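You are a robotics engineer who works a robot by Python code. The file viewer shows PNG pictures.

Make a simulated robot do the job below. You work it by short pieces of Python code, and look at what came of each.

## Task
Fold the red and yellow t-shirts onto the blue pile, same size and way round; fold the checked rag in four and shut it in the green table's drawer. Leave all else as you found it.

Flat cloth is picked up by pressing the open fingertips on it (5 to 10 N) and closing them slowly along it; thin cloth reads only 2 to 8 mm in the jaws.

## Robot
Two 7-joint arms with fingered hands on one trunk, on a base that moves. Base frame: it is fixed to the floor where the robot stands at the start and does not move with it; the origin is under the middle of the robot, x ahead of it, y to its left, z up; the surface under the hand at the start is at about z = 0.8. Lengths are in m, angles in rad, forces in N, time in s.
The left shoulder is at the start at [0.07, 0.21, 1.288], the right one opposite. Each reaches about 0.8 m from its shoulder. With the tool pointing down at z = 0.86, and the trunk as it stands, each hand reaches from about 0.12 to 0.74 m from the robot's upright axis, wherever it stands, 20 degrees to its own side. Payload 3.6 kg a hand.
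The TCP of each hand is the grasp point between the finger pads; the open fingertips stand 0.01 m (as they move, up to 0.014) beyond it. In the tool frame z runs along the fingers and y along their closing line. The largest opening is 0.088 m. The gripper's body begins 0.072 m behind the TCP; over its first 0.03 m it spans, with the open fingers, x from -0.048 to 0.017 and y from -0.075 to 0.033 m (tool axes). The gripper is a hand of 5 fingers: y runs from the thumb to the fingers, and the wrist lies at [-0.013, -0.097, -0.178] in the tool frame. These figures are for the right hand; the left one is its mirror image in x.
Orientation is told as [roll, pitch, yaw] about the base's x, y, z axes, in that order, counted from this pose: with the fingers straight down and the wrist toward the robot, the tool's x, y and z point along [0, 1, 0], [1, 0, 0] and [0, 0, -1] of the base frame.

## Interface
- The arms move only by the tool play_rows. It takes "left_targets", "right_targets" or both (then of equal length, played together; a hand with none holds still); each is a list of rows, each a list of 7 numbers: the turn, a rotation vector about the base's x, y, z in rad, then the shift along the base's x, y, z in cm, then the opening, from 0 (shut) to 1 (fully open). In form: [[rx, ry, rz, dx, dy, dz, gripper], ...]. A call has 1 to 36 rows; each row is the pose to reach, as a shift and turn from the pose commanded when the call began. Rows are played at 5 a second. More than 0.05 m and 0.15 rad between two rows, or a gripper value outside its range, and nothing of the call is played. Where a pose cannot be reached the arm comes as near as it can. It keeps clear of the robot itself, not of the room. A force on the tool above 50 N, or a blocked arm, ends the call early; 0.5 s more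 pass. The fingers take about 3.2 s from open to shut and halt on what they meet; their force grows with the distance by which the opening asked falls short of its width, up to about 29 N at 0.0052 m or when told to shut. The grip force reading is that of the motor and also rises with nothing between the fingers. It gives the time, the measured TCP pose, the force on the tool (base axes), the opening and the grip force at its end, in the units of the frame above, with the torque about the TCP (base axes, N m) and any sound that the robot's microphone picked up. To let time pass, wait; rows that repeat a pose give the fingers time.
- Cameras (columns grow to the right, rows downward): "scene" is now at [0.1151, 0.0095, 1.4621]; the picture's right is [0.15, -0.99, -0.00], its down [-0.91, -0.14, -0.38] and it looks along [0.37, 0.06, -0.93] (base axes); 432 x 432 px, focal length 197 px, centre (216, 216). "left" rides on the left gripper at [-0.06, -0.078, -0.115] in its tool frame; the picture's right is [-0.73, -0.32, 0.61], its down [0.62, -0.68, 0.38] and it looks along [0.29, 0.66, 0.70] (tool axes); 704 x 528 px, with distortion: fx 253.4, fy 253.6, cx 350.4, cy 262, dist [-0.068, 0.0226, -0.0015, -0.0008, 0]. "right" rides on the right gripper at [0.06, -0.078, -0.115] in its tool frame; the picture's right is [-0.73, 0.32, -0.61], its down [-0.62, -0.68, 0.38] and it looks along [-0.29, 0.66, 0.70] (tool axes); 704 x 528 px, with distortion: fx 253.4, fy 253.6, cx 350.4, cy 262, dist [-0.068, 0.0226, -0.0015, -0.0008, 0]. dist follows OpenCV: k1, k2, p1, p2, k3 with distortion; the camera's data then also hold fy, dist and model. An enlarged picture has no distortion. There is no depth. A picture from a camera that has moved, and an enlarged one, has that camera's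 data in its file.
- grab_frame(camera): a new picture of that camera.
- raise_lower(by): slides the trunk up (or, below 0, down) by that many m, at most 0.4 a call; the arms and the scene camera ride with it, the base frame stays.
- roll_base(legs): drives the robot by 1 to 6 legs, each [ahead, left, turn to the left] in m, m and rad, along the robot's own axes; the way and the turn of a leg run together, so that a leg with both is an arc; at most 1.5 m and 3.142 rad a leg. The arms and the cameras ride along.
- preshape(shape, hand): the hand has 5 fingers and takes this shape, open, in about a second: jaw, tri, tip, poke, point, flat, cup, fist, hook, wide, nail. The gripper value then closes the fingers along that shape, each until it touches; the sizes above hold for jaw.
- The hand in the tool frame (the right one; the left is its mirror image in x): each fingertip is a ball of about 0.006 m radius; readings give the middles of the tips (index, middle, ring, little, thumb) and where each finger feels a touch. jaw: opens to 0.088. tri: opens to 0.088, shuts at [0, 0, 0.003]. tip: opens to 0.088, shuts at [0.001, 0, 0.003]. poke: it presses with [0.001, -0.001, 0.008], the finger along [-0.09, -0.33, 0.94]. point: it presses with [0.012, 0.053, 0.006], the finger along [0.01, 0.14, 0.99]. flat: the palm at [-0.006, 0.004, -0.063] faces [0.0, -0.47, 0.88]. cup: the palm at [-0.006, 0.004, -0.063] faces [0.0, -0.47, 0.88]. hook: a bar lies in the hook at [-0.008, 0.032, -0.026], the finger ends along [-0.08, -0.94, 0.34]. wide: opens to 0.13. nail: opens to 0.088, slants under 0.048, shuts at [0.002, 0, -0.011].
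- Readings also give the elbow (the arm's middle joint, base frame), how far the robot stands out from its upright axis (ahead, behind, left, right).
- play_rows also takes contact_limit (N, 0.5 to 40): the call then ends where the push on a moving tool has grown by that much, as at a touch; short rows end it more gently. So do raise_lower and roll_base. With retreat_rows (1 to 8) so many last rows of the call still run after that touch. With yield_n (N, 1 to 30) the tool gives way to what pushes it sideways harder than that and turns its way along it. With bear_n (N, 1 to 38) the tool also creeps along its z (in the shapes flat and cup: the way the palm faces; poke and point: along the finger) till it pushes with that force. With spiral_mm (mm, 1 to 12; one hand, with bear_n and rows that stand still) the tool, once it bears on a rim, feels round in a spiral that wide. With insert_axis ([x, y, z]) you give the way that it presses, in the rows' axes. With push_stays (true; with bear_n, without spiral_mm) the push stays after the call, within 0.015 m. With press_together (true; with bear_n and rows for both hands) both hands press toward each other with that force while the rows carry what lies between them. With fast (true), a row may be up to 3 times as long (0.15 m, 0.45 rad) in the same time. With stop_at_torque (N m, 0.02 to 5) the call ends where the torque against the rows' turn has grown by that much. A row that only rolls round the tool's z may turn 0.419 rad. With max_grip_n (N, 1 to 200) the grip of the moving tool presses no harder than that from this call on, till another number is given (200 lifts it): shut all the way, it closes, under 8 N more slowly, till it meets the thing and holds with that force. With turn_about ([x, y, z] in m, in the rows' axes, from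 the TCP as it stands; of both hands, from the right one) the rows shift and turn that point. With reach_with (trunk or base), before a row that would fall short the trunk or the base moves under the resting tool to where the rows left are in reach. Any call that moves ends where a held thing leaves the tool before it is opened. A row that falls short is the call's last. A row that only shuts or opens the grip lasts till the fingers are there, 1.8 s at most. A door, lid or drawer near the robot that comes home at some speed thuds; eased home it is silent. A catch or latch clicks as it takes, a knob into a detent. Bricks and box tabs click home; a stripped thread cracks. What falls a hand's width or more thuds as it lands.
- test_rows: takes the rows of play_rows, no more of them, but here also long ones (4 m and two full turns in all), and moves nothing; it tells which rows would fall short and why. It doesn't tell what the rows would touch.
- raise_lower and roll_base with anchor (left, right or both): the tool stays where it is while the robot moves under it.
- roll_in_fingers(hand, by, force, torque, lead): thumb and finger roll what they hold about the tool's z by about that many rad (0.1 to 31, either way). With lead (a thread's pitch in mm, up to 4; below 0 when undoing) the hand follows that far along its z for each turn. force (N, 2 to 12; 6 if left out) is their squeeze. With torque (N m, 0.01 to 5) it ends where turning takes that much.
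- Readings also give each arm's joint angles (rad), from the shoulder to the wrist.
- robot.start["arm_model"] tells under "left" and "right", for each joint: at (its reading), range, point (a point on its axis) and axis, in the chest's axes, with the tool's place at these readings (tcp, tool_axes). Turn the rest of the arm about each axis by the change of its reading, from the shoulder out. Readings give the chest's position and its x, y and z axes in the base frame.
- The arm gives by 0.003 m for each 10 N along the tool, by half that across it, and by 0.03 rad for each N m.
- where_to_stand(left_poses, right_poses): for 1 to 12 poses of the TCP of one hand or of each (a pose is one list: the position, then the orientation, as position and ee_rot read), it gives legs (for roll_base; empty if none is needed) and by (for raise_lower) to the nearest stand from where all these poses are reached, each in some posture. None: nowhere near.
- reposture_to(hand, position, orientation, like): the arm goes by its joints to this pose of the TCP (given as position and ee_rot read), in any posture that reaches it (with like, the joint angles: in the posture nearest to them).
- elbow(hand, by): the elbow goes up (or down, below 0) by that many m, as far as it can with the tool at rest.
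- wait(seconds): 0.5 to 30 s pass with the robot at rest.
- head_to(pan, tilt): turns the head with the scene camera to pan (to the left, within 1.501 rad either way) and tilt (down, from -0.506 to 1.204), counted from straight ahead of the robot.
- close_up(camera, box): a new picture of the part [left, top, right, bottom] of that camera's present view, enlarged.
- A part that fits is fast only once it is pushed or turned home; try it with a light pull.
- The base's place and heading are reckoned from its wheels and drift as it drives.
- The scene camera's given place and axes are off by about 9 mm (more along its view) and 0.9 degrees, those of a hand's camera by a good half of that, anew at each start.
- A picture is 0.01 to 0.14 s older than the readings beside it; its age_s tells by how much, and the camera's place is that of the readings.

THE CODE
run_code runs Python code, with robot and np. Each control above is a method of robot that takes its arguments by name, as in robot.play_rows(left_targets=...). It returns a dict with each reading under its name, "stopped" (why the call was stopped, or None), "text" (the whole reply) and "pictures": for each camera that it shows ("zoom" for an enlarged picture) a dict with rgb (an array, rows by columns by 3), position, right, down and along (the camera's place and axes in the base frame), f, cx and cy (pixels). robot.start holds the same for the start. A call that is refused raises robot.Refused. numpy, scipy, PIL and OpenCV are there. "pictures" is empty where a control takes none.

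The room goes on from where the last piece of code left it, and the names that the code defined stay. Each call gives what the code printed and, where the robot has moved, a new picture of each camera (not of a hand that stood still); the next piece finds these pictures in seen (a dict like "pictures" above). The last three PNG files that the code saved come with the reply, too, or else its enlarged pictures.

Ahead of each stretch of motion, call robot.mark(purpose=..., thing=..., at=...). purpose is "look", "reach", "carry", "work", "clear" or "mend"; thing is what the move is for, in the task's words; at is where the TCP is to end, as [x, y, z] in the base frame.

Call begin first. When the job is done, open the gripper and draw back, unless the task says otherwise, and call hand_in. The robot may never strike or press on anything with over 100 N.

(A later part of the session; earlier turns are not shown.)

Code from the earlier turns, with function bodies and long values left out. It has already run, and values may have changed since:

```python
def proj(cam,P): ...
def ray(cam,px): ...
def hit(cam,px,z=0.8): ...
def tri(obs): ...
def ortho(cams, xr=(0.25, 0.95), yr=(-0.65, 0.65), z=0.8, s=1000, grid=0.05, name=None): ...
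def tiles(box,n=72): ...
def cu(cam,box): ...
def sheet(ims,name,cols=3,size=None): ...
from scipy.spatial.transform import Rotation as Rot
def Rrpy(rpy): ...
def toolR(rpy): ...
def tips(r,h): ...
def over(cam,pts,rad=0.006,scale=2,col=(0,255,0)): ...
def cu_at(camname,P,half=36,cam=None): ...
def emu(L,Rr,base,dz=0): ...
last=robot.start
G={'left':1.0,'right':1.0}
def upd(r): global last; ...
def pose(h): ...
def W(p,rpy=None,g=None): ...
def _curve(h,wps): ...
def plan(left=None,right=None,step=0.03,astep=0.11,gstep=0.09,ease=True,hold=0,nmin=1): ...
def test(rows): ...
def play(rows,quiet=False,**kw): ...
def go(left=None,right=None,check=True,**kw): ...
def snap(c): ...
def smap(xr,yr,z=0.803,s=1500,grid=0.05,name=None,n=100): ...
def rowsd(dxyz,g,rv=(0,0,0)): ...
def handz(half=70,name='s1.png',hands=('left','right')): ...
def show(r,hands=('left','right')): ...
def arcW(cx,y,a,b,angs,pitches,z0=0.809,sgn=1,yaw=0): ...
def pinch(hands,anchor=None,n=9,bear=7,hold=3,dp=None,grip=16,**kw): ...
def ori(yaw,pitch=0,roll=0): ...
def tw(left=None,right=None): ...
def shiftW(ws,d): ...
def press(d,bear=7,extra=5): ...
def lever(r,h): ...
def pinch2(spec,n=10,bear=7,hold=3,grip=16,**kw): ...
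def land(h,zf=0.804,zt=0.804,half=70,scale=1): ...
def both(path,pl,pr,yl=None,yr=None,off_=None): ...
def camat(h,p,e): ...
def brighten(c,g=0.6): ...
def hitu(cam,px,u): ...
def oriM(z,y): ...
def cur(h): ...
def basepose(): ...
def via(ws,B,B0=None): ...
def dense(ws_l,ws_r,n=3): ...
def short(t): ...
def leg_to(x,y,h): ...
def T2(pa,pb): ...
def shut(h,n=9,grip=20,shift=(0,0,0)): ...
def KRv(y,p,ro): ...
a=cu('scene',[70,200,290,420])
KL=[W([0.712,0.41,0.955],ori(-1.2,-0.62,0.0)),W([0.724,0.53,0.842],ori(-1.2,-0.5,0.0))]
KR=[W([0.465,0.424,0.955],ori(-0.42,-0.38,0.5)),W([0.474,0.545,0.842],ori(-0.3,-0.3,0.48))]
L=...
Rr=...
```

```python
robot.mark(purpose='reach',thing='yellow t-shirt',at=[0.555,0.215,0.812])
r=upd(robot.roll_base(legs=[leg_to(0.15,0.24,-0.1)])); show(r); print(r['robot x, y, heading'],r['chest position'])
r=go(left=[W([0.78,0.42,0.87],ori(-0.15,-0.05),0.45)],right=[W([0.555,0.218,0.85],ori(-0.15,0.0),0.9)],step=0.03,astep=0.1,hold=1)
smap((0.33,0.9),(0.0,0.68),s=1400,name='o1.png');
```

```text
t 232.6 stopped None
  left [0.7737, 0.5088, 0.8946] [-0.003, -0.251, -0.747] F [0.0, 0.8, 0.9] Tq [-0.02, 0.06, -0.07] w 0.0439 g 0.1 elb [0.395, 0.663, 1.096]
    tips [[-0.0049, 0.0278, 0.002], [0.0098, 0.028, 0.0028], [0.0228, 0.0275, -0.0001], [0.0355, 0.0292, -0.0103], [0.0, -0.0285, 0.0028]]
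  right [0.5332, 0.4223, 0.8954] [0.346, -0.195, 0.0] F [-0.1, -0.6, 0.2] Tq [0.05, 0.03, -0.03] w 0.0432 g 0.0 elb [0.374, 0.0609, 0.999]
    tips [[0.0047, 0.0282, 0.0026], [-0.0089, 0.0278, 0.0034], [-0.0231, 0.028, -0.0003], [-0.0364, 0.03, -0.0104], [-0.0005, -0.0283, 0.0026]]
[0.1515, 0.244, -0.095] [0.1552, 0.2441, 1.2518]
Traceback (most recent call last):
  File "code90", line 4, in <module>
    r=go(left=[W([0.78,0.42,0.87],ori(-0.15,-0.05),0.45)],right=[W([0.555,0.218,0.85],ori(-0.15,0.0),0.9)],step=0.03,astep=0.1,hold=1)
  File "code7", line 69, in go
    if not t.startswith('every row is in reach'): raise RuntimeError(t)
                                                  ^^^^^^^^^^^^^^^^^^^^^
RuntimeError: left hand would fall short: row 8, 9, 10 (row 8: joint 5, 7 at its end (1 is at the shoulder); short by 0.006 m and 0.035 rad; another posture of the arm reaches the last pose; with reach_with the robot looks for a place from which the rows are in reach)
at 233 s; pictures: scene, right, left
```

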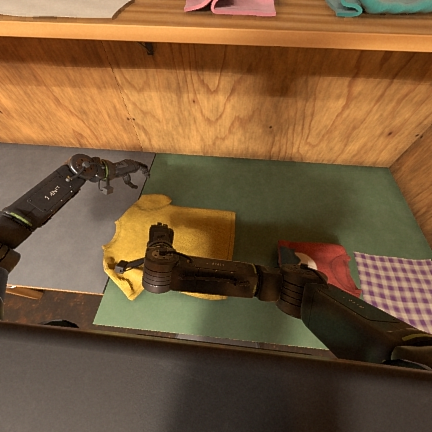

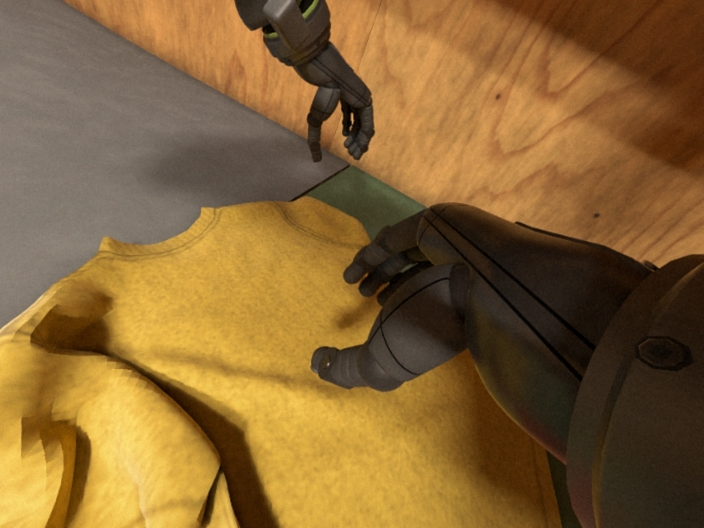

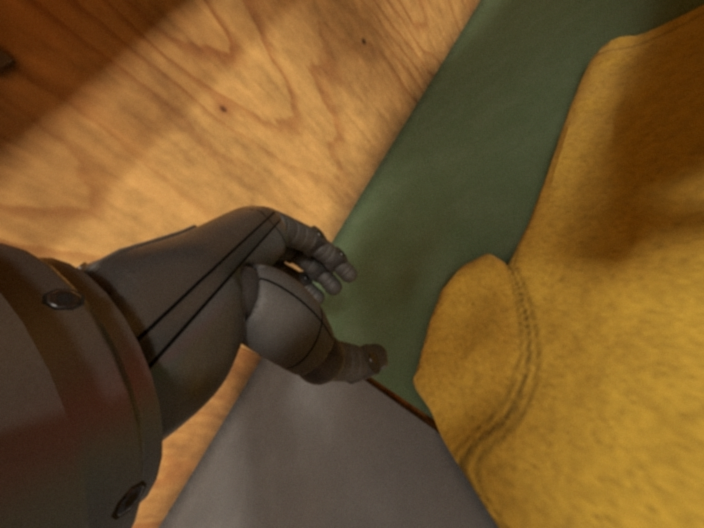

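```python
AM=robot.start['arm_model']
def fk(h,q,r=None):
    r=r or last; m=AM[h]; Rm=np.eye(3); t=np.zeros(3); pts=[]
    for i in range(7):
        ax=np.array(m['axis'][i]); ax=ax/np.linalg.norm(ax); p=np.array(m['point'][i]); pts.append(Rm@p+t)
        Ri=Rot.from_rotvec(ax*(q[i]-m['at'][i])).as_matrix()
        t=t+Rm@(p-Ri@p); Rm=Rm@Ri
    C=np.array(r['chest axes']).T; c=np.array(r['chest position'])
    return C@(Rm@np.array(m['tcp'])+t)+c, C@Rm@np.array(m['tool_axes']).T, np.array(pts)@C.T+c
from scipy.optimize import least_squares
def ik(h,p,e,q0,w=0.01,r=None):
    lo,hi=np.array(AM[h]['range']).T; Rt=toolR(e); q0=np.array(q0,float)
    def f(q):
        P,Rm,_=fk(h,q,r); return np.r_[P-p,0.2*Rot.from_matrix(Rm@Rt.T).as_rotvec(),w*0.1*(q-q0)]
    s=least_squares(f,np.clip(q0,lo+1e-3,hi-1e-3),bounds=(lo,hi)); return s.x,np.linalg.norm(s.fun[:6])
for h in('left','right'): print(h,last[h+'_joint angles'],fk(h,last[h+'_joint angles'])[0].round(3),pose(h)[0])
q0=np.array(last['left_joint angles'])
q1,err=ik('left',np.array([0.76,0.44,0.90]),ori(-0.15,-0.05),[0.686,0.239,-0.761,0.927,0.278,-0.801,0.576]); print(q1.round(2),err)
for s in np.linspace(0,1,9):
    P,Rm,pts=fk('left',q0+(q1-q0)*s); print(round(s,2),P.round(3),'wrist',pts[5].round(3),'elb',pts[3].round(3),'cam',(P+Rm@[-0.06,-0.078,-0.115]).round(3))
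```

```text
left [0.593, 0.911, -0.698, 1.3, -1.487, 0.696, 2.342] [0.771 0.509 0.896] [0.7737 0.5088 0.8946]
right [0.581, -0.07, -1.494, 1.709, -0.236, -1.403, 1.588] [0.53  0.423 0.897] [0.5332 0.4223 0.8954]
[ 0.55  0.71 -0.64  1.63  0.53 -1.08  0.53] 5.519418045921814e-06
0.0 [0.771 0.509 0.896] wrist [0.679 0.613 1.044] elb [0.395 0.664 1.096] cam [0.654 0.536 0.988]
0.12 [0.804 0.471 0.941] wrist [0.679 0.593 1.045] elb [0.397 0.658 1.09 ] cam [0.668 0.508 0.998]
0.25 [0.831 0.456 0.982] wrist [0.678 0.573 1.047] elb [0.399 0.653 1.085] cam [0.684 0.483 1.01 ]
0.38 [0.851 0.46  1.009] wrist [0.676 0.554 1.05 ] elb [0.401 0.647 1.08 ] cam [0.7   0.464 1.021]
0.5 [0.863 0.472 1.015] wrist [0.674 0.536 1.053] elb [0.402 0.642 1.074] cam [0.714 0.45  1.028]
0.62 [0.862 0.482 0.999] wrist [0.671 0.518 1.057] elb [0.403 0.636 1.069] cam [0.72  0.438 1.028]
0.75 [0.845 0.482 0.967] wrist [0.667 0.501 1.062] elb [0.404 0.63  1.064] cam [0.716 0.426 1.022]
0.88 [0.811 0.467 0.93 ] wrist [0.663 0.484 1.067] elb [0.406 0.624 1.06 ] cam [0.699 0.41  1.014]
1.0 [0.76 0.44 0.9 ] wrist [0.657 0.468 1.073] elb [0.406 0.618 1.055] cam [0.668 0.393 1.011]
at 233 s; pictures: none, as the robot has not moved
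```

```python
robot.mark(purpose='reach',thing='yellow t-shirt',at=[0.76,0.44,0.90])
r=upd(robot.reposture_to(hand='left',position=[0.76,0.44,0.90],orientation=list(ori(-0.15,-0.05)),like=q1.tolist())); show(r,['left']); print(r['left_joint angles'])
robot.mark(purpose='reach',thing='yellow t-shirt',at=[0.555,0.218,0.812])
r=go(right=[W([0.555,0.218,0.85],ori(-0.15,0.0),0.9)],step=0.03,astep=0.1,hold=1); print(r['right_joint angles'])
smap((0.33,0.9),(0.0,0.68),s=1400,name='o1.png');
```

```text
t 235.2 stopped None
  left [0.76, 0.4399, 0.9002] [0.0, -0.049, -0.15] F [0.8, 0.0, -0.5] Tq [-0.03, 0.07, -0.02] w 0.0442 g 0.1 elb [0.404, 0.616, 1.053]
    tips [[-0.0049, 0.0278, 0.002], [0.0098, 0.028, 0.0028], [0.0228, 0.0275, -0.0001], [0.0355, 0.0292, -0.0103], [0.0, -0.0285, 0.0028]]
[0.538, 0.703, -0.623, 1.641, 0.529, -1.091, 0.52]
t 237.6 stopped None
  right [0.5542, 0.2172, 0.8498] [0.002, 0.002, -0.15] F [0.5, 0.6, -0.8] Tq [-0.03, 0.01, -0.06] w 0.0796 g 0.0 elb [0.208, 0.082, 0.949]
    tips [[0.005, 0.0453, 0.0028], [-0.0084, 0.0451, 0.0034], [-0.0221, 0.046, 0.0014], [-0.0354, 0.0445, -0.0151], [0.0002, -0.0469, 0.0014]]
[-0.07, -0.124, -0.644, 1.932, -0.522, -1.412, 0.597]
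at 238 s; pictures: scene, right, left, o1.png
```

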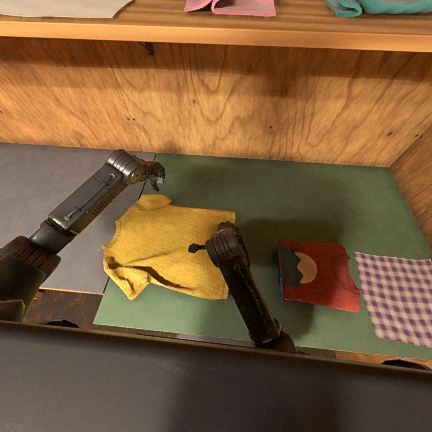

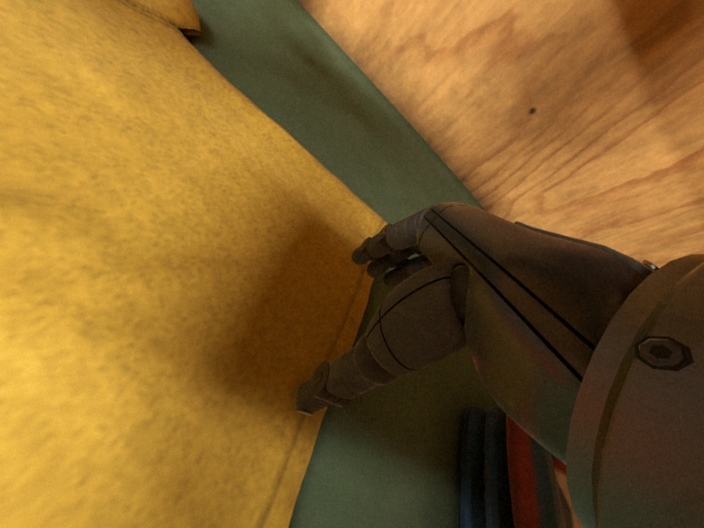

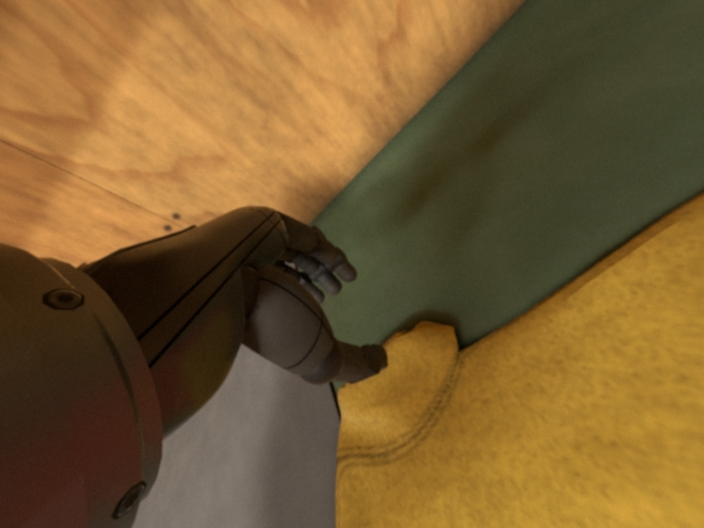

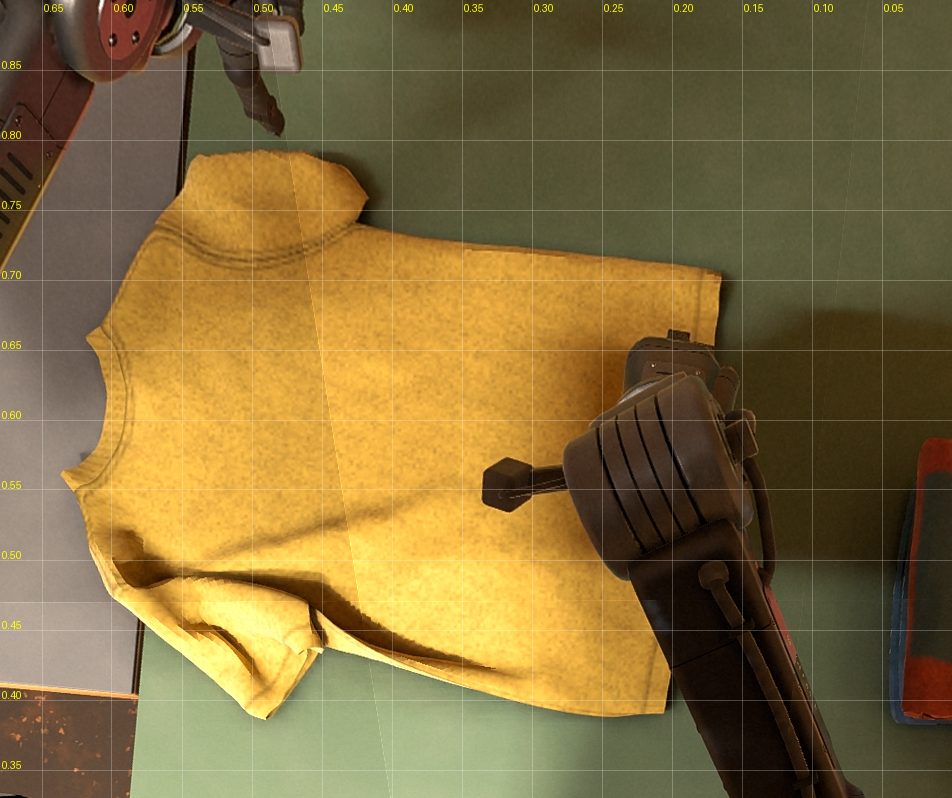

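```python
robot.mark(purpose='work',thing='yellow t-shirt',at=[0.58,0.118,0.812])
dd=np.array([0.024,-0.10,0]); g=G['right']
rr=[rowsd([0,0,-z],g) for z in(0.015,0.028,0.035,0.037,0.037,0.037)]
rr+=[rowsd(dd*s+[0,0,-0.037],g) for s in (0.06,0.17,0.3,0.43,0.56,0.69,0.82,0.93,1,1)]
print(short(test(dict(right_targets=rr))))
r=play(dict(right_targets=rr),bear_n=4)
smap((0.33,0.9),(0.0,0.68),s=1400,name='o1.png');
```

```text
every row is in reach
t 241.1 stopped None
  right [0.579, 0.118, 0.8108] [0.0, -0.005, -0.148] F [0.2, 2.0, 2.7] Tq [-0.1, -0.11, -0.04] w 0.0734 g 0.0 elb [0.208, 0.018, 0.944]
    tips [[0.005, 0.0453, 0.0028], [-0.0084, 0.0451, 0.0034], [-0.0221, 0.046, 0.0014], [-0.0354, 0.0445, -0.0151], [0.0001, -0.0423, 0.0022]]
at 241 s; pictures: scene, right, o1.png
```

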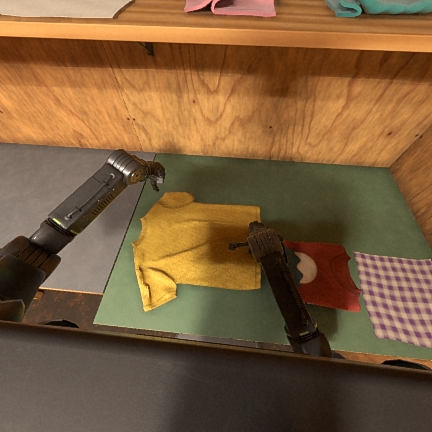

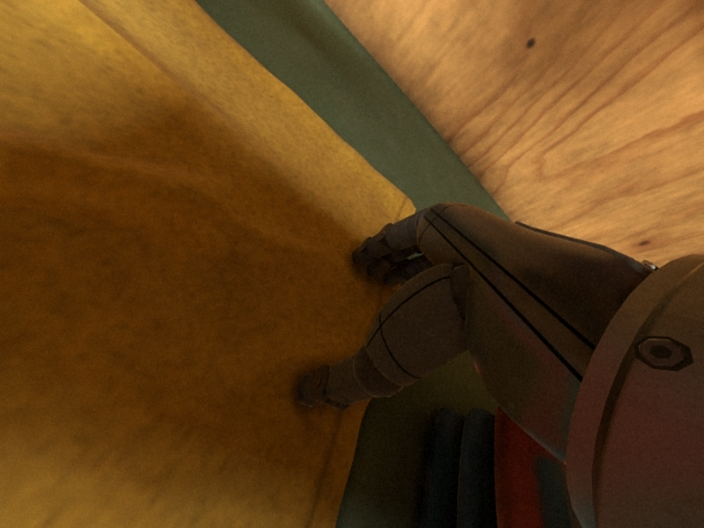

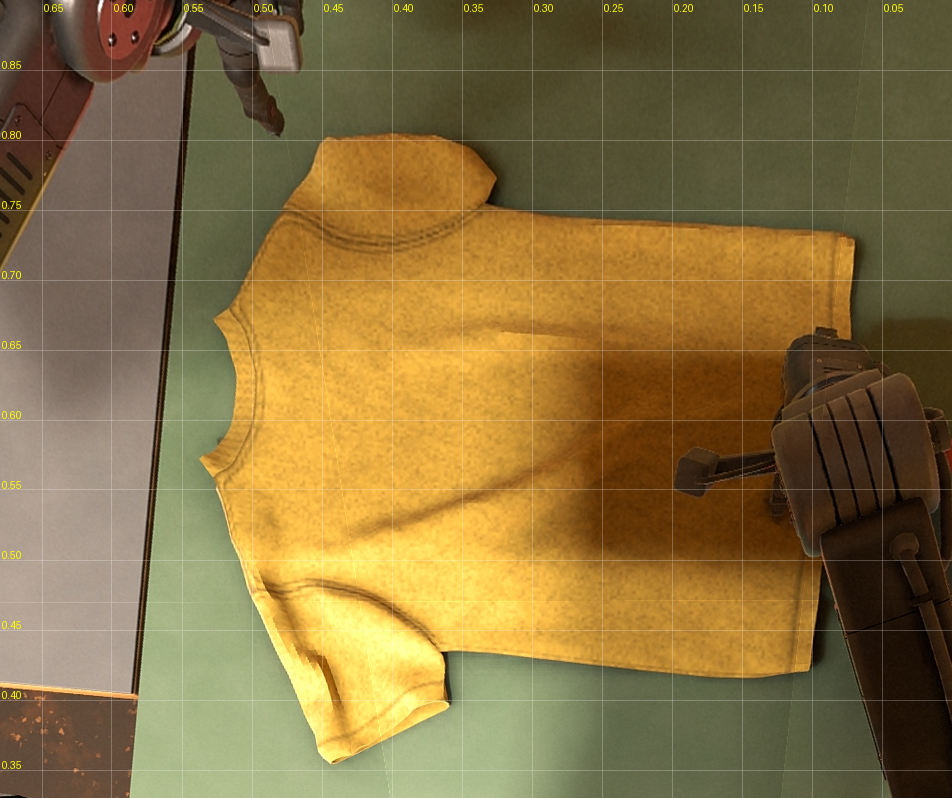

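```python
robot.mark(purpose='reach',thing='yellow t-shirt',at=[0.718,0.098,0.812])
r=go(left=[W([0.765,0.437,0.892],ori(-0.13,-0.03),0.47),W([0.782,0.425,0.858],ori(-0.1,0.02),0.4),W([0.790,0.417,0.836],ori(-0.08,0.045),0.36)],
     right=[W([0.585,0.117,0.835],ori(-0.14,0.0),0.85),W([0.67,0.103,0.848],ori(-0.12,0.01),0.55),W([0.717,0.096,0.832],ori(-0.1,0.02),0.34)],step=0.025,gstep=0.07,hold=1)
print(r['right_joint angles'])
sheet([land('left',0.805,0.81),land('right',0.804,0.804)],'s1.png',cols=2)
```

```text
t 243.9 stopped None
  left [0.7905, 0.4168, 0.8361] [0.0, 0.038, -0.082] F [0.4, -0.6, -0.1] Tq [0.08, 0.06, 0.03] w 0.0316 g 0.1 elb [0.435, 0.56, 1.041]
    tips [[-0.0048, 0.022, 0.0031], [0.009, 0.0223, 0.0033], [0.0229, 0.0222, 0.0006], [0.0353, 0.024, -0.0101], [0.0004, -0.0227, 0.0025]]
  right [0.7168, 0.0951, 0.8305] [-0.005, 0.021, -0.103] F [0.3, 0.3, -0.3] Tq [-0.02, 0.01, -0.06] w 0.0299 g 0.0 elb [0.355, -0.031, 0.991]
    tips [[0.005, 0.0209, 0.0026], [-0.0088, 0.0196, 0.0031], [-0.0231, 0.0202, 0.0], [-0.0361, 0.0232, -0.0101], [0.0002, -0.0217, 0.0023]]
[0.471, 0.192, -0.611, 1.443, 0.065, -1.21, 0.614]
at 244 s; pictures: scene, right, left, s1.png
```

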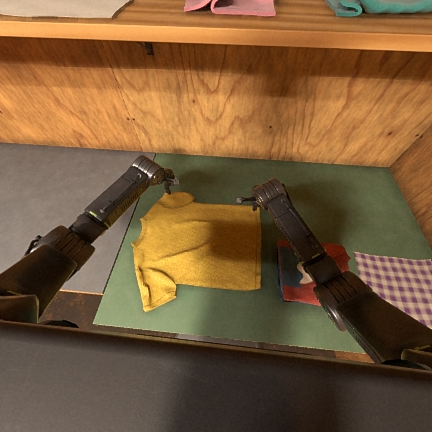

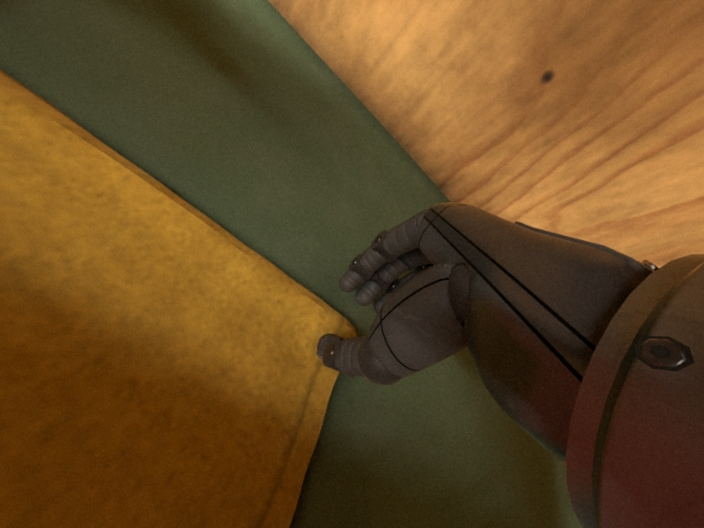

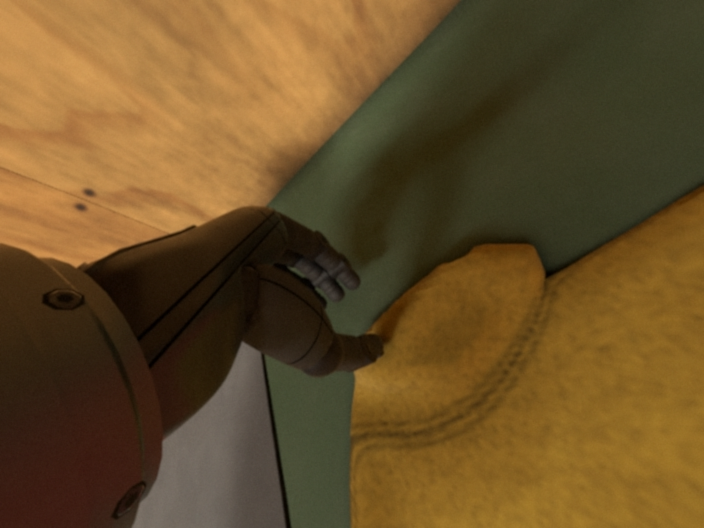

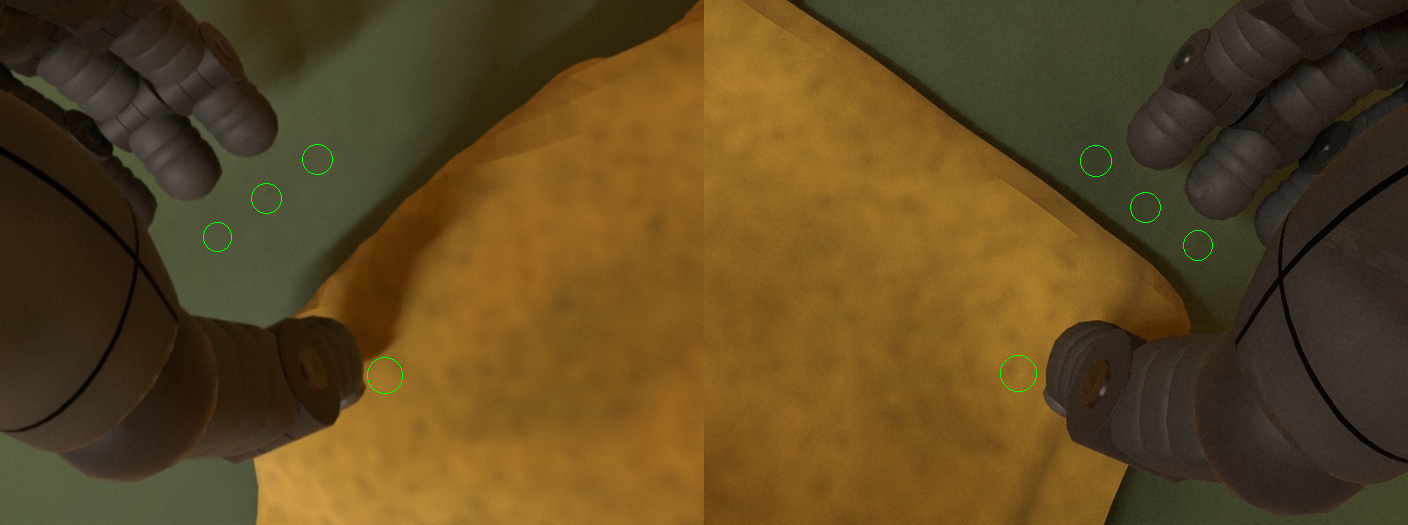

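```python
r=press(dict(left=[-0.011,0.001,-0.0225],right=[0,0,-0.0178]),extra=4)
print([lever(r,h) for h in('left','right')])
handz(half=50);
```

```text
t 246.2 stopped None
  left [0.7802, 0.4173, 0.811] [-0.002, 0.035, -0.082] F [3.59, 0.78, 10.16] Tq [-0.05, 0.09, 0.0] w 0.0323 g 0.1 elb [0.426, 0.558, 1.032]
    tips [[-0.0051, 0.0208, 0.0031], [0.009, 0.0223, 0.0033], [0.0229, 0.0222, 0.0006], [0.0353, 0.024, -0.0101], [-0.0003, -0.0233, 0.0028]]
  right [0.717, 0.0951, 0.8106] [0.0, 0.023, -0.103] F [0.59, -0.36, 10.43] Tq [-0.01, 0.17, -0.05] w 0.0296 g 0.1 elb [0.354, -0.026, 0.99]
    tips [[0.0066, 0.0213, 0.0028], [-0.0093, 0.0213, 0.0027], [-0.0231, 0.0202, 0.0], [-0.0361, 0.0232, -0.0101], [0.0003, -0.0203, 0.0031]]
  | left_touch: [[-0.0089, 0.0218, 0.0101], -, -, -, -]
[(0.08560601493288139, 0.008425788871346594), (0.16807085219938042, 0.016114175666287672)]
at 246 s; pictures: scene, right, left, s1.png
```

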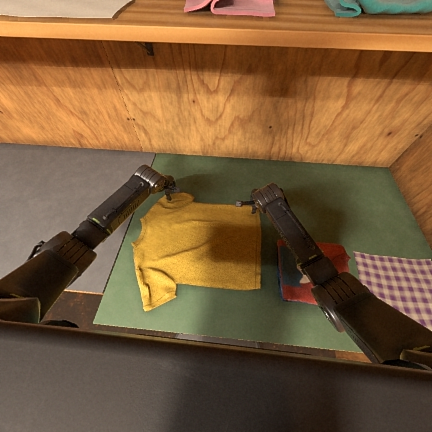

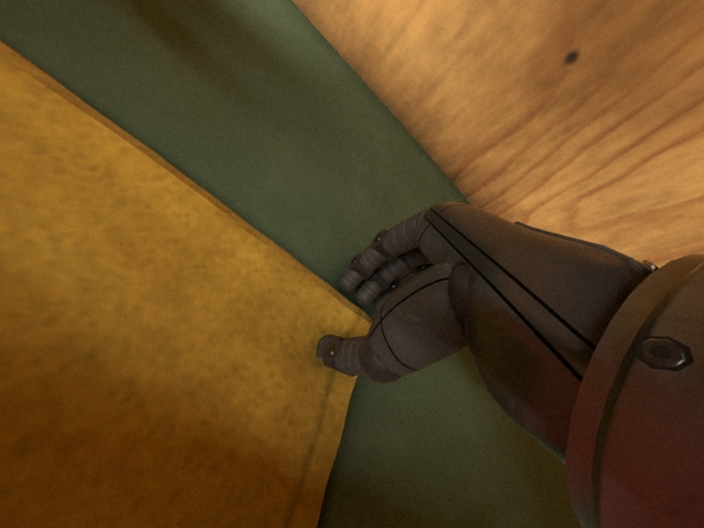

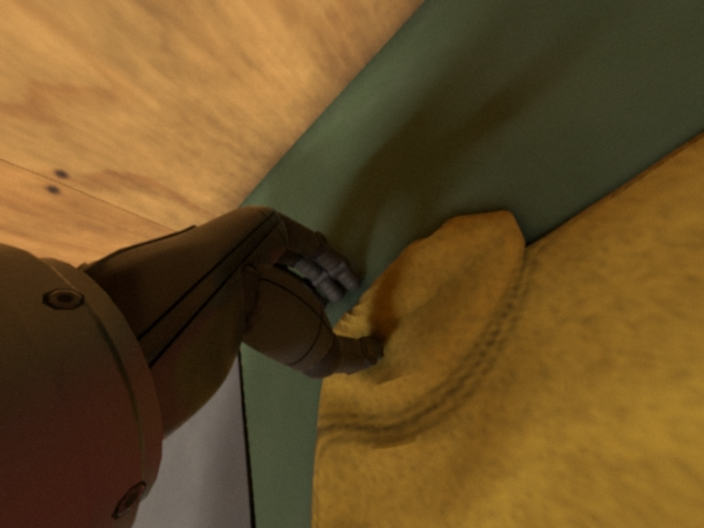

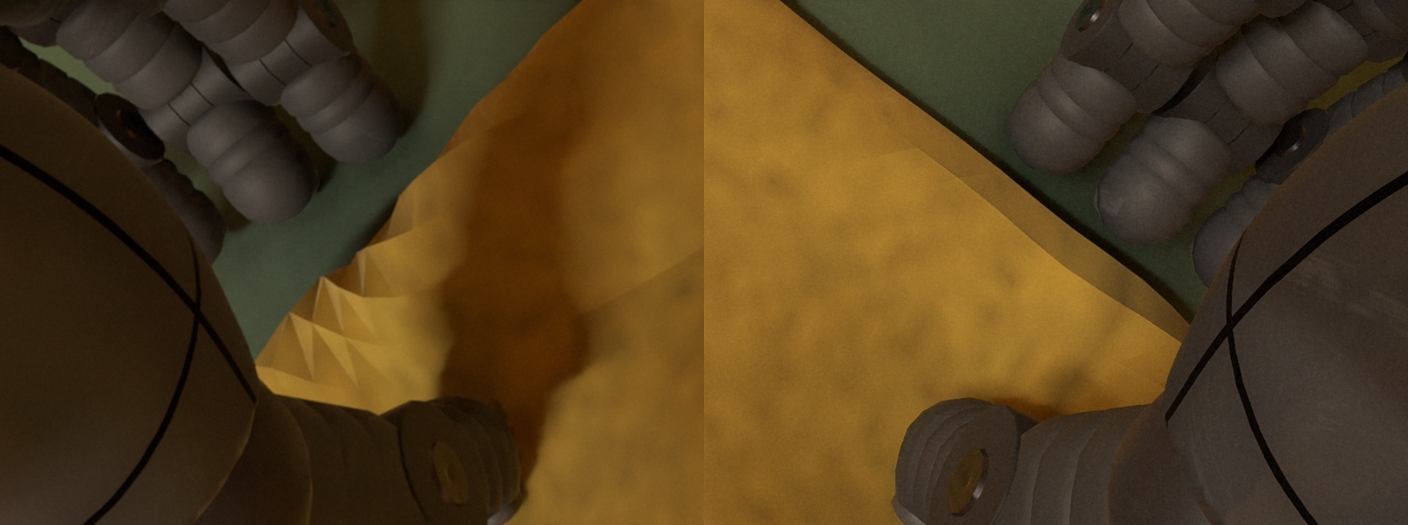

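```python
r=pinch2(dict(left=(0.2,-0.01,-0.08),right=(0.2,0.0,-0.07)),n=9)
c=handz(half=50)
```

```text
t 249.3 stopped None
  left [0.7813, 0.4172, 0.81] [-0.002, -0.038, -0.084] F [-1.29, 1.19, 8.1] Tq [-0.05, 0.02, -0.04] w 0.0054 g 15.9 elb [0.417, 0.561, 1.026]
    tips [[-0.0048, 0.0085, 0.0037], [0.0097, 0.0082, 0.0025], [0.0237, 0.0046, -0.0002], [0.0362, 0.0049, -0.0099], [-0.0006, -0.0026, 0.0007]]
  right [0.7183, 0.0948, 0.8086] [0.002, -0.051, -0.101] F [-1.67, -0.33, 7.75] Tq [0.04, -0.04, -0.02] w 0.0088 g 16.1 elb [0.345, -0.028, 0.985]
    tips [[0.0049, 0.0101, 0.0036], [-0.0092, 0.0084, 0.002], [-0.023, 0.0058, 0.0013], [-0.0354, 0.0086, -0.009], [0.0007, -0.0008, -0.0007]]
  | left_touch: [[-0.0078, 0.0103, 0.0092], -, -, -, -]
  | right_touch: [[0.0089, 0.0103, 0.009], -, -, -, -]
at 249 s; pictures: scene, right, left, s1.png
```

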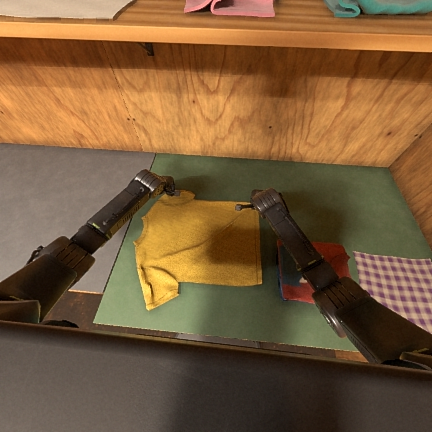

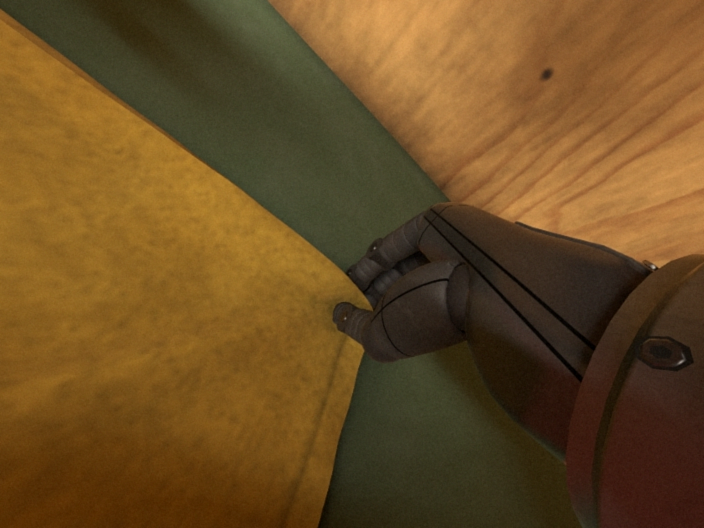

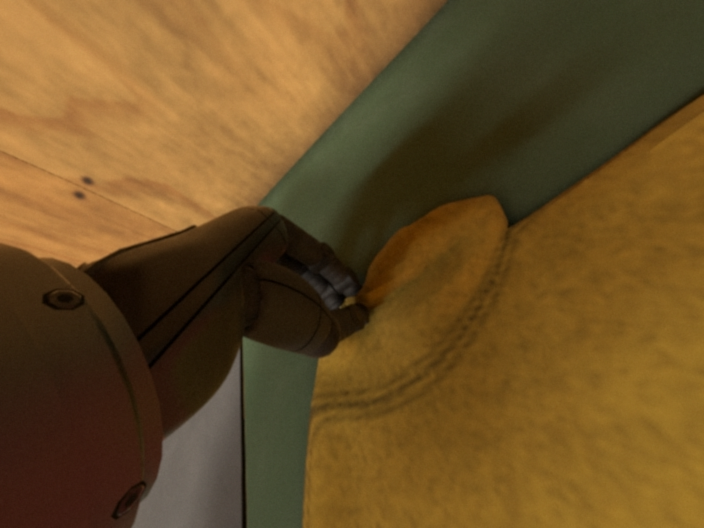

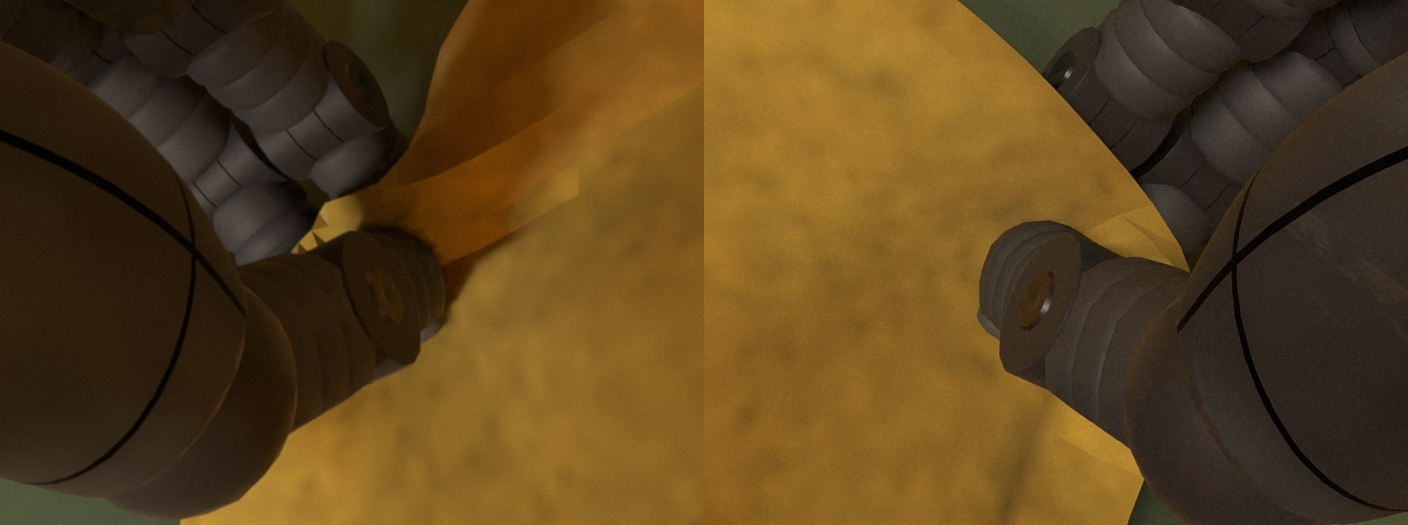

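```python
import inspect
print(pose('left'),pose('right'),G)
smap((0.25,0.95),(-0.25,0.65),z=0.802,name='m.png')
```

```text
(array([0.7813, 0.4172, 0.81  ]), array([-0.002, -0.038, -0.084])) (array([0.7183, 0.0948, 0.8086]), array([ 0.002, -0.051, -0.101])) {'left': 0.0, 'right': 0.0}
at 249 s; pictures: m.png
```

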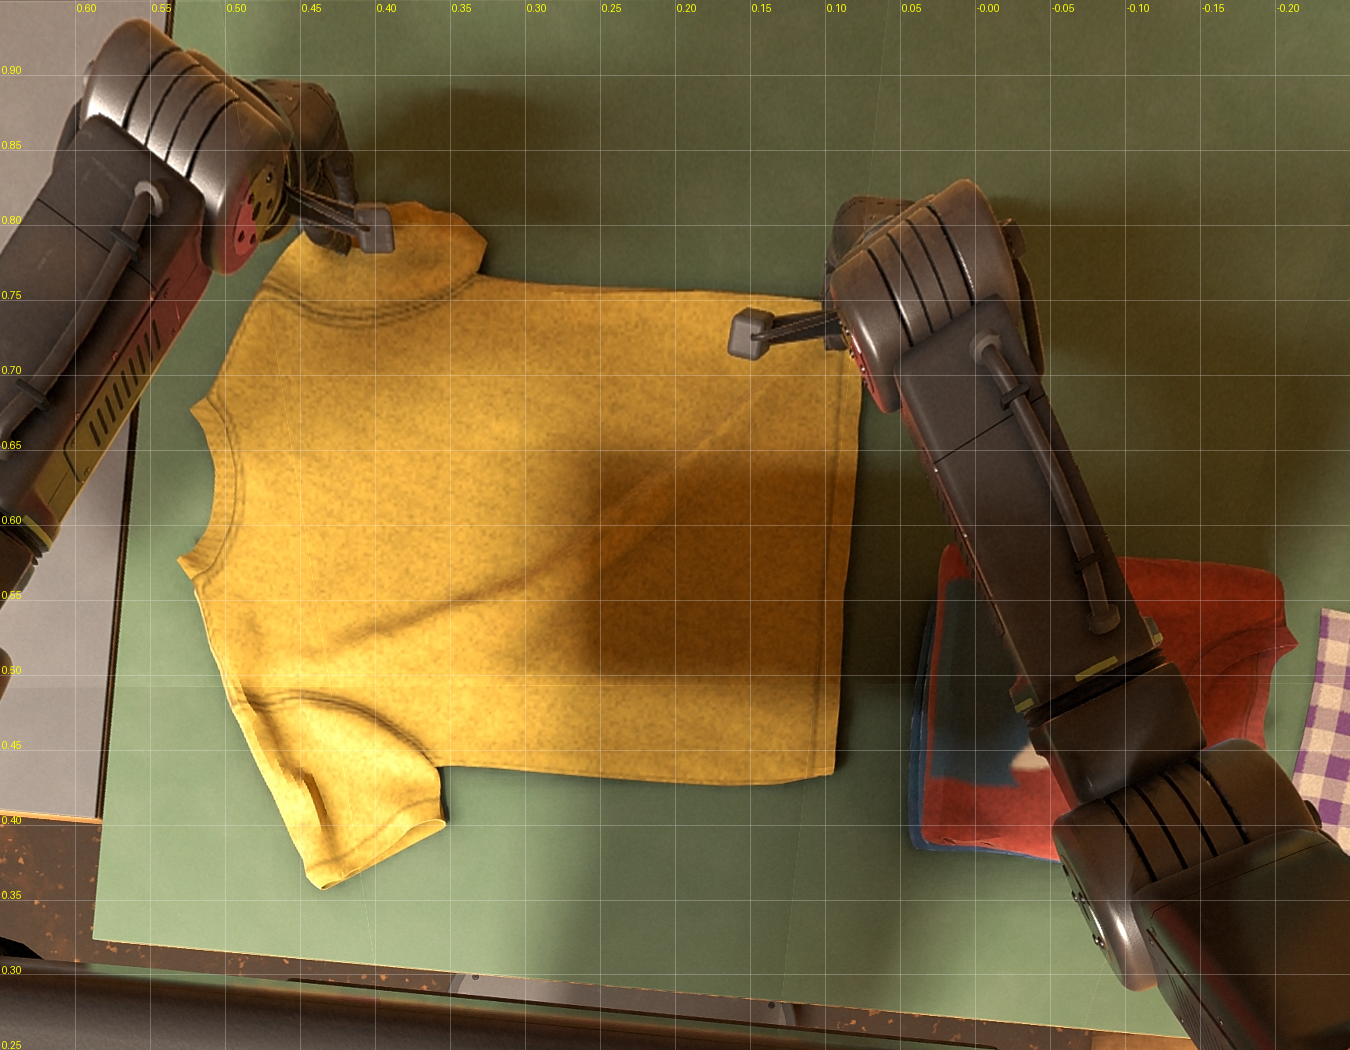

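```python
handz(90); print(tips(last,'left').round(3),tips(last,'right').round(3))
```

```text
[[0.79  0.412 0.807]
 [0.79  0.426 0.808]
 [0.788 0.44  0.81 ]
 [0.789 0.453 0.82 ]
 [0.779 0.417 0.809]] [[0.729 0.099 0.806]
 [0.726 0.085 0.807]
 [0.722 0.071 0.808]
 [0.723 0.059 0.818]
 [0.718 0.096 0.809]]
at 249 s; pictures: s1.png
```

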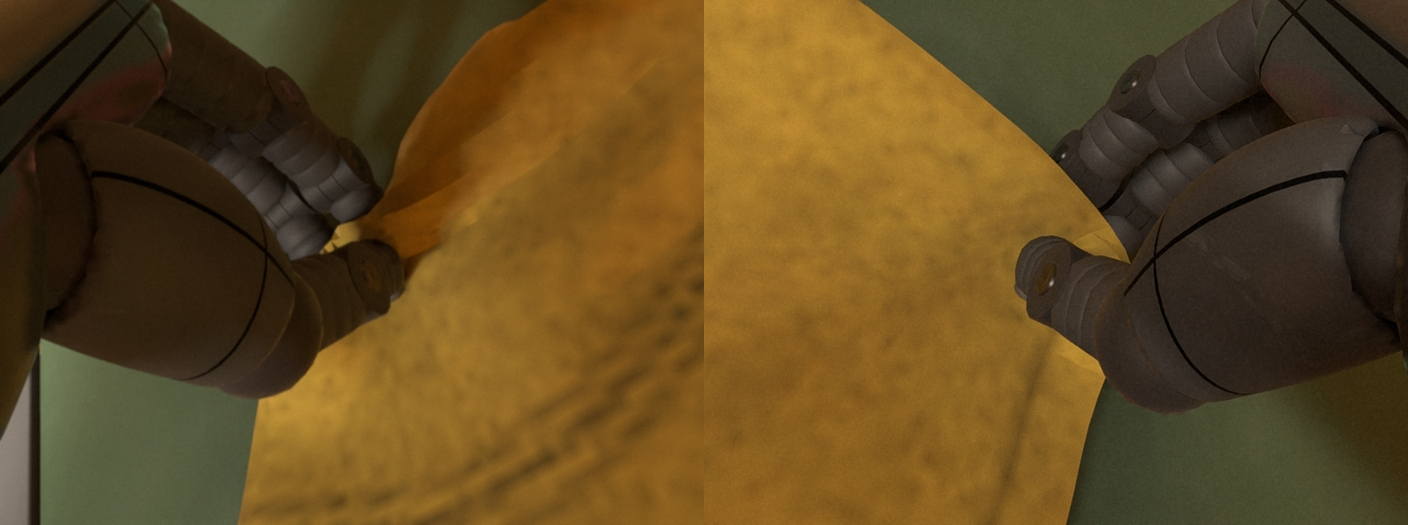

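```python
ax=-0.09
def arc2(p0,a,b,angs,pitches,yaw,sgn=1,z0=0.809,ax=-0.09):
    d=np.array([np.cos(ax),np.sin(ax),0]); c=np.array([p0[0],p0[1],z0])-sgn*a*d
    return [W(c+sgn*a*np.cos(np.radians(t))*d+np.array([0,0,b*np.sin(np.radians(t))]),ori(yaw,p)) for t,p in zip(angs,pitches)]
pL0=pose('left')[0].copy(); pR0=pose('right')[0].copy()
angs=[25,50,75,100,125,150,165]; pit=[-0.06,-0.1,-0.18,-0.27,-0.36,-0.45,-0.5]
AL=arc2(pL0,0.088,0.072,angs,pit,-0.084); AR=arc2(pR0,0.050,0.046,angs,pit,-0.10)
for a,b in zip(AL,AR): print(a[0].round(3),a[1].round(2),b[0].round(3))
print(tw(AL,AR))
robot.mark(purpose='work',thing='yellow t-shirt',at=AL[-1][0].round(3).tolist())
r=go(left=AL[:3],right=AR[:3],step=0.02)
show(r,('left','right'))
handz(90)
```

```text
[0.773 0.418 0.839] [ 0.   -0.06 -0.08] [0.714 0.095 0.828]
[0.75  0.42  0.864] [ 0.   -0.1  -0.08] [0.701 0.096 0.844]
[0.716 0.423 0.879] [ 0.   -0.18 -0.08] [0.681 0.098 0.853]
[0.678 0.426 0.88 ] [ 0.   -0.27 -0.08] [0.66  0.1   0.854]
[0.643 0.43  0.868] [ 0.   -0.36 -0.08] [0.64  0.102 0.847]
[0.618 0.432 0.845] [ 0.   -0.45 -0.08] [0.625 0.103 0.832]
[0.609 0.433 0.828] [-0.   -0.5  -0.08] [0.62  0.104 0.821]
every row is in reach
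t 251.4 stopped None
  left [0.7169, 0.4237, 0.8747] [0.002, -0.18, -0.077] F [0.2, -0.6, -1.1] Tq [0.06, -0.08, 0.04] w 0.0037 g 15.9 elb [0.354, 0.62, 1.024]
    tips [[-0.0043, 0.0094, 0.0045], [0.0092, 0.0078, 0.0027], [0.0229, 0.0026, -0.0003], [0.0356, 0.0044, -0.01], [-0.0009, -0.002, 0.0]]
  right [0.6822, 0.0981, 0.8505] [-0.005, -0.173, -0.099] F [0.9, 0.3, -0.5] Tq [0.0, 0.03, -0.05] w 0.0034 g 15.7 elb [0.305, -0.052, 0.973]
    tips [[0.0052, 0.0109, 0.0036], [-0.0088, 0.0072, 0.0029], [-0.0227, 0.0039, 0.001], [-0.0358, 0.005, -0.0101], [0.0005, -0.0002, 0.0008]]
t 251.4 stopped None
  left [0.7169, 0.4237, 0.8747] [0.002, -0.18, -0.077] F [0.2, -0.6, -1.1] Tq [0.06, -0.08, 0.04] w 0.0037 g 15.9 elb [0.354, 0.62, 1.024]
    tips [[-0.0043, 0.0094, 0.0045], [0.0092, 0.0078, 0.0027], [0.0229, 0.0026, -0.0003], [0.0356, 0.0044, -0.01], [-0.0009, -0.002, 0.0]]
  right [0.6822, 0.0981, 0.8505] [-0.005, -0.173, -0.099] F [0.9, 0.3, -0.5] Tq [0.0, 0.03, -0.05] w 0.0034 g 15.7 elb [0.305, -0.052, 0.973]
    tips [[0.0052, 0.0109, 0.0036], [-0.0088, 0.0072, 0.0029], [-0.0227, 0.0039, 0.001], [-0.0358, 0.005, -0.0101], [0.0005, -0.0002, 0.0008]]
at 252 s; pictures: scene, right, left, s1.png
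```

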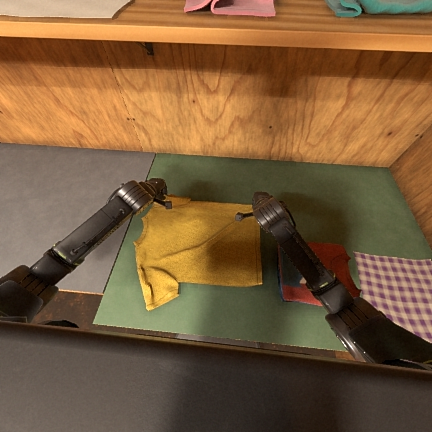

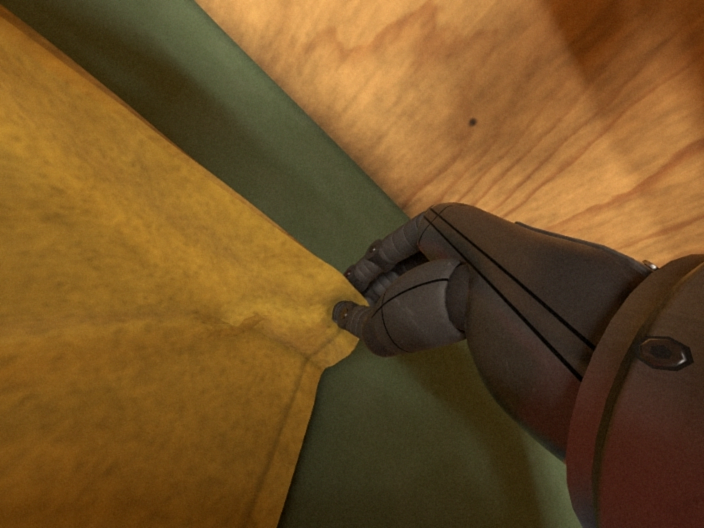

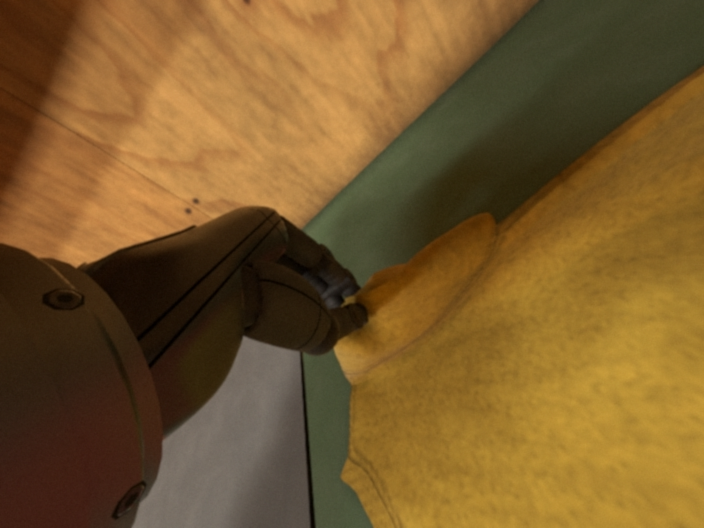

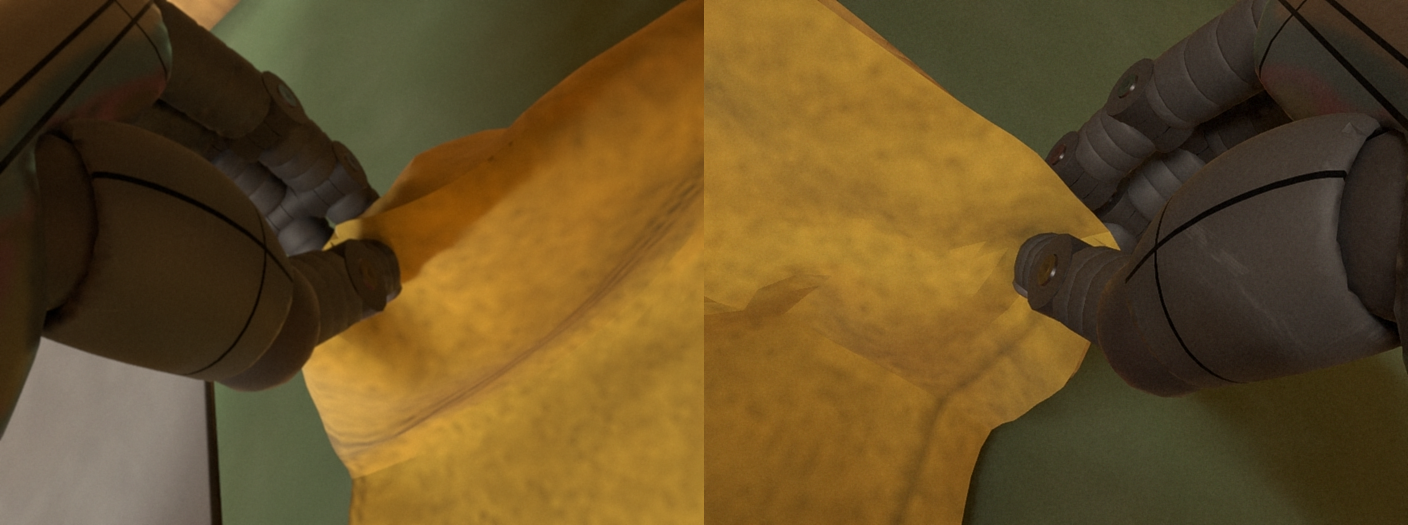

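```python
r=go(left=AL[3:],right=AR[3:],step=0.02)
smap((0.3,0.9),(-0.05,0.62),z=0.804,name='m.png',s=1600)
handz(110)
```

```text
t 254.4 stopped None
  left [0.6091, 0.4327, 0.8276] [0.0, -0.499, -0.089] F [-0.3, 0.4, 0.0] Tq [0.01, -0.07, -0.05] w 0.0 g 16.2 elb [0.204, 0.621, 1.002]
    tips [[-0.0034, 0.0097, 0.0055], [0.01, 0.0043, 0.0037], [0.0233, 0.0001, 0.0003], [0.0355, 0.0021, -0.0102], [-0.0012, -0.0013, 0.0001]]
  right [0.6203, 0.1037, 0.8207] [0.007, -0.503, -0.105] F [1.0, 0.2, 0.5] Tq [0.02, 0.12, -0.05] w 0.0034 g 16.0 elb [0.205, -0.054, 0.955]
    tips [[0.0068, 0.0103, 0.0039], [-0.0088, 0.0072, 0.0029], [-0.0234, 0.0029, 0.0003], [-0.0366, 0.0042, -0.0102], [0.0005, -0.0002, 0.0008]]
at 255 s; pictures: scene, right, left, m.png, s1.png
```

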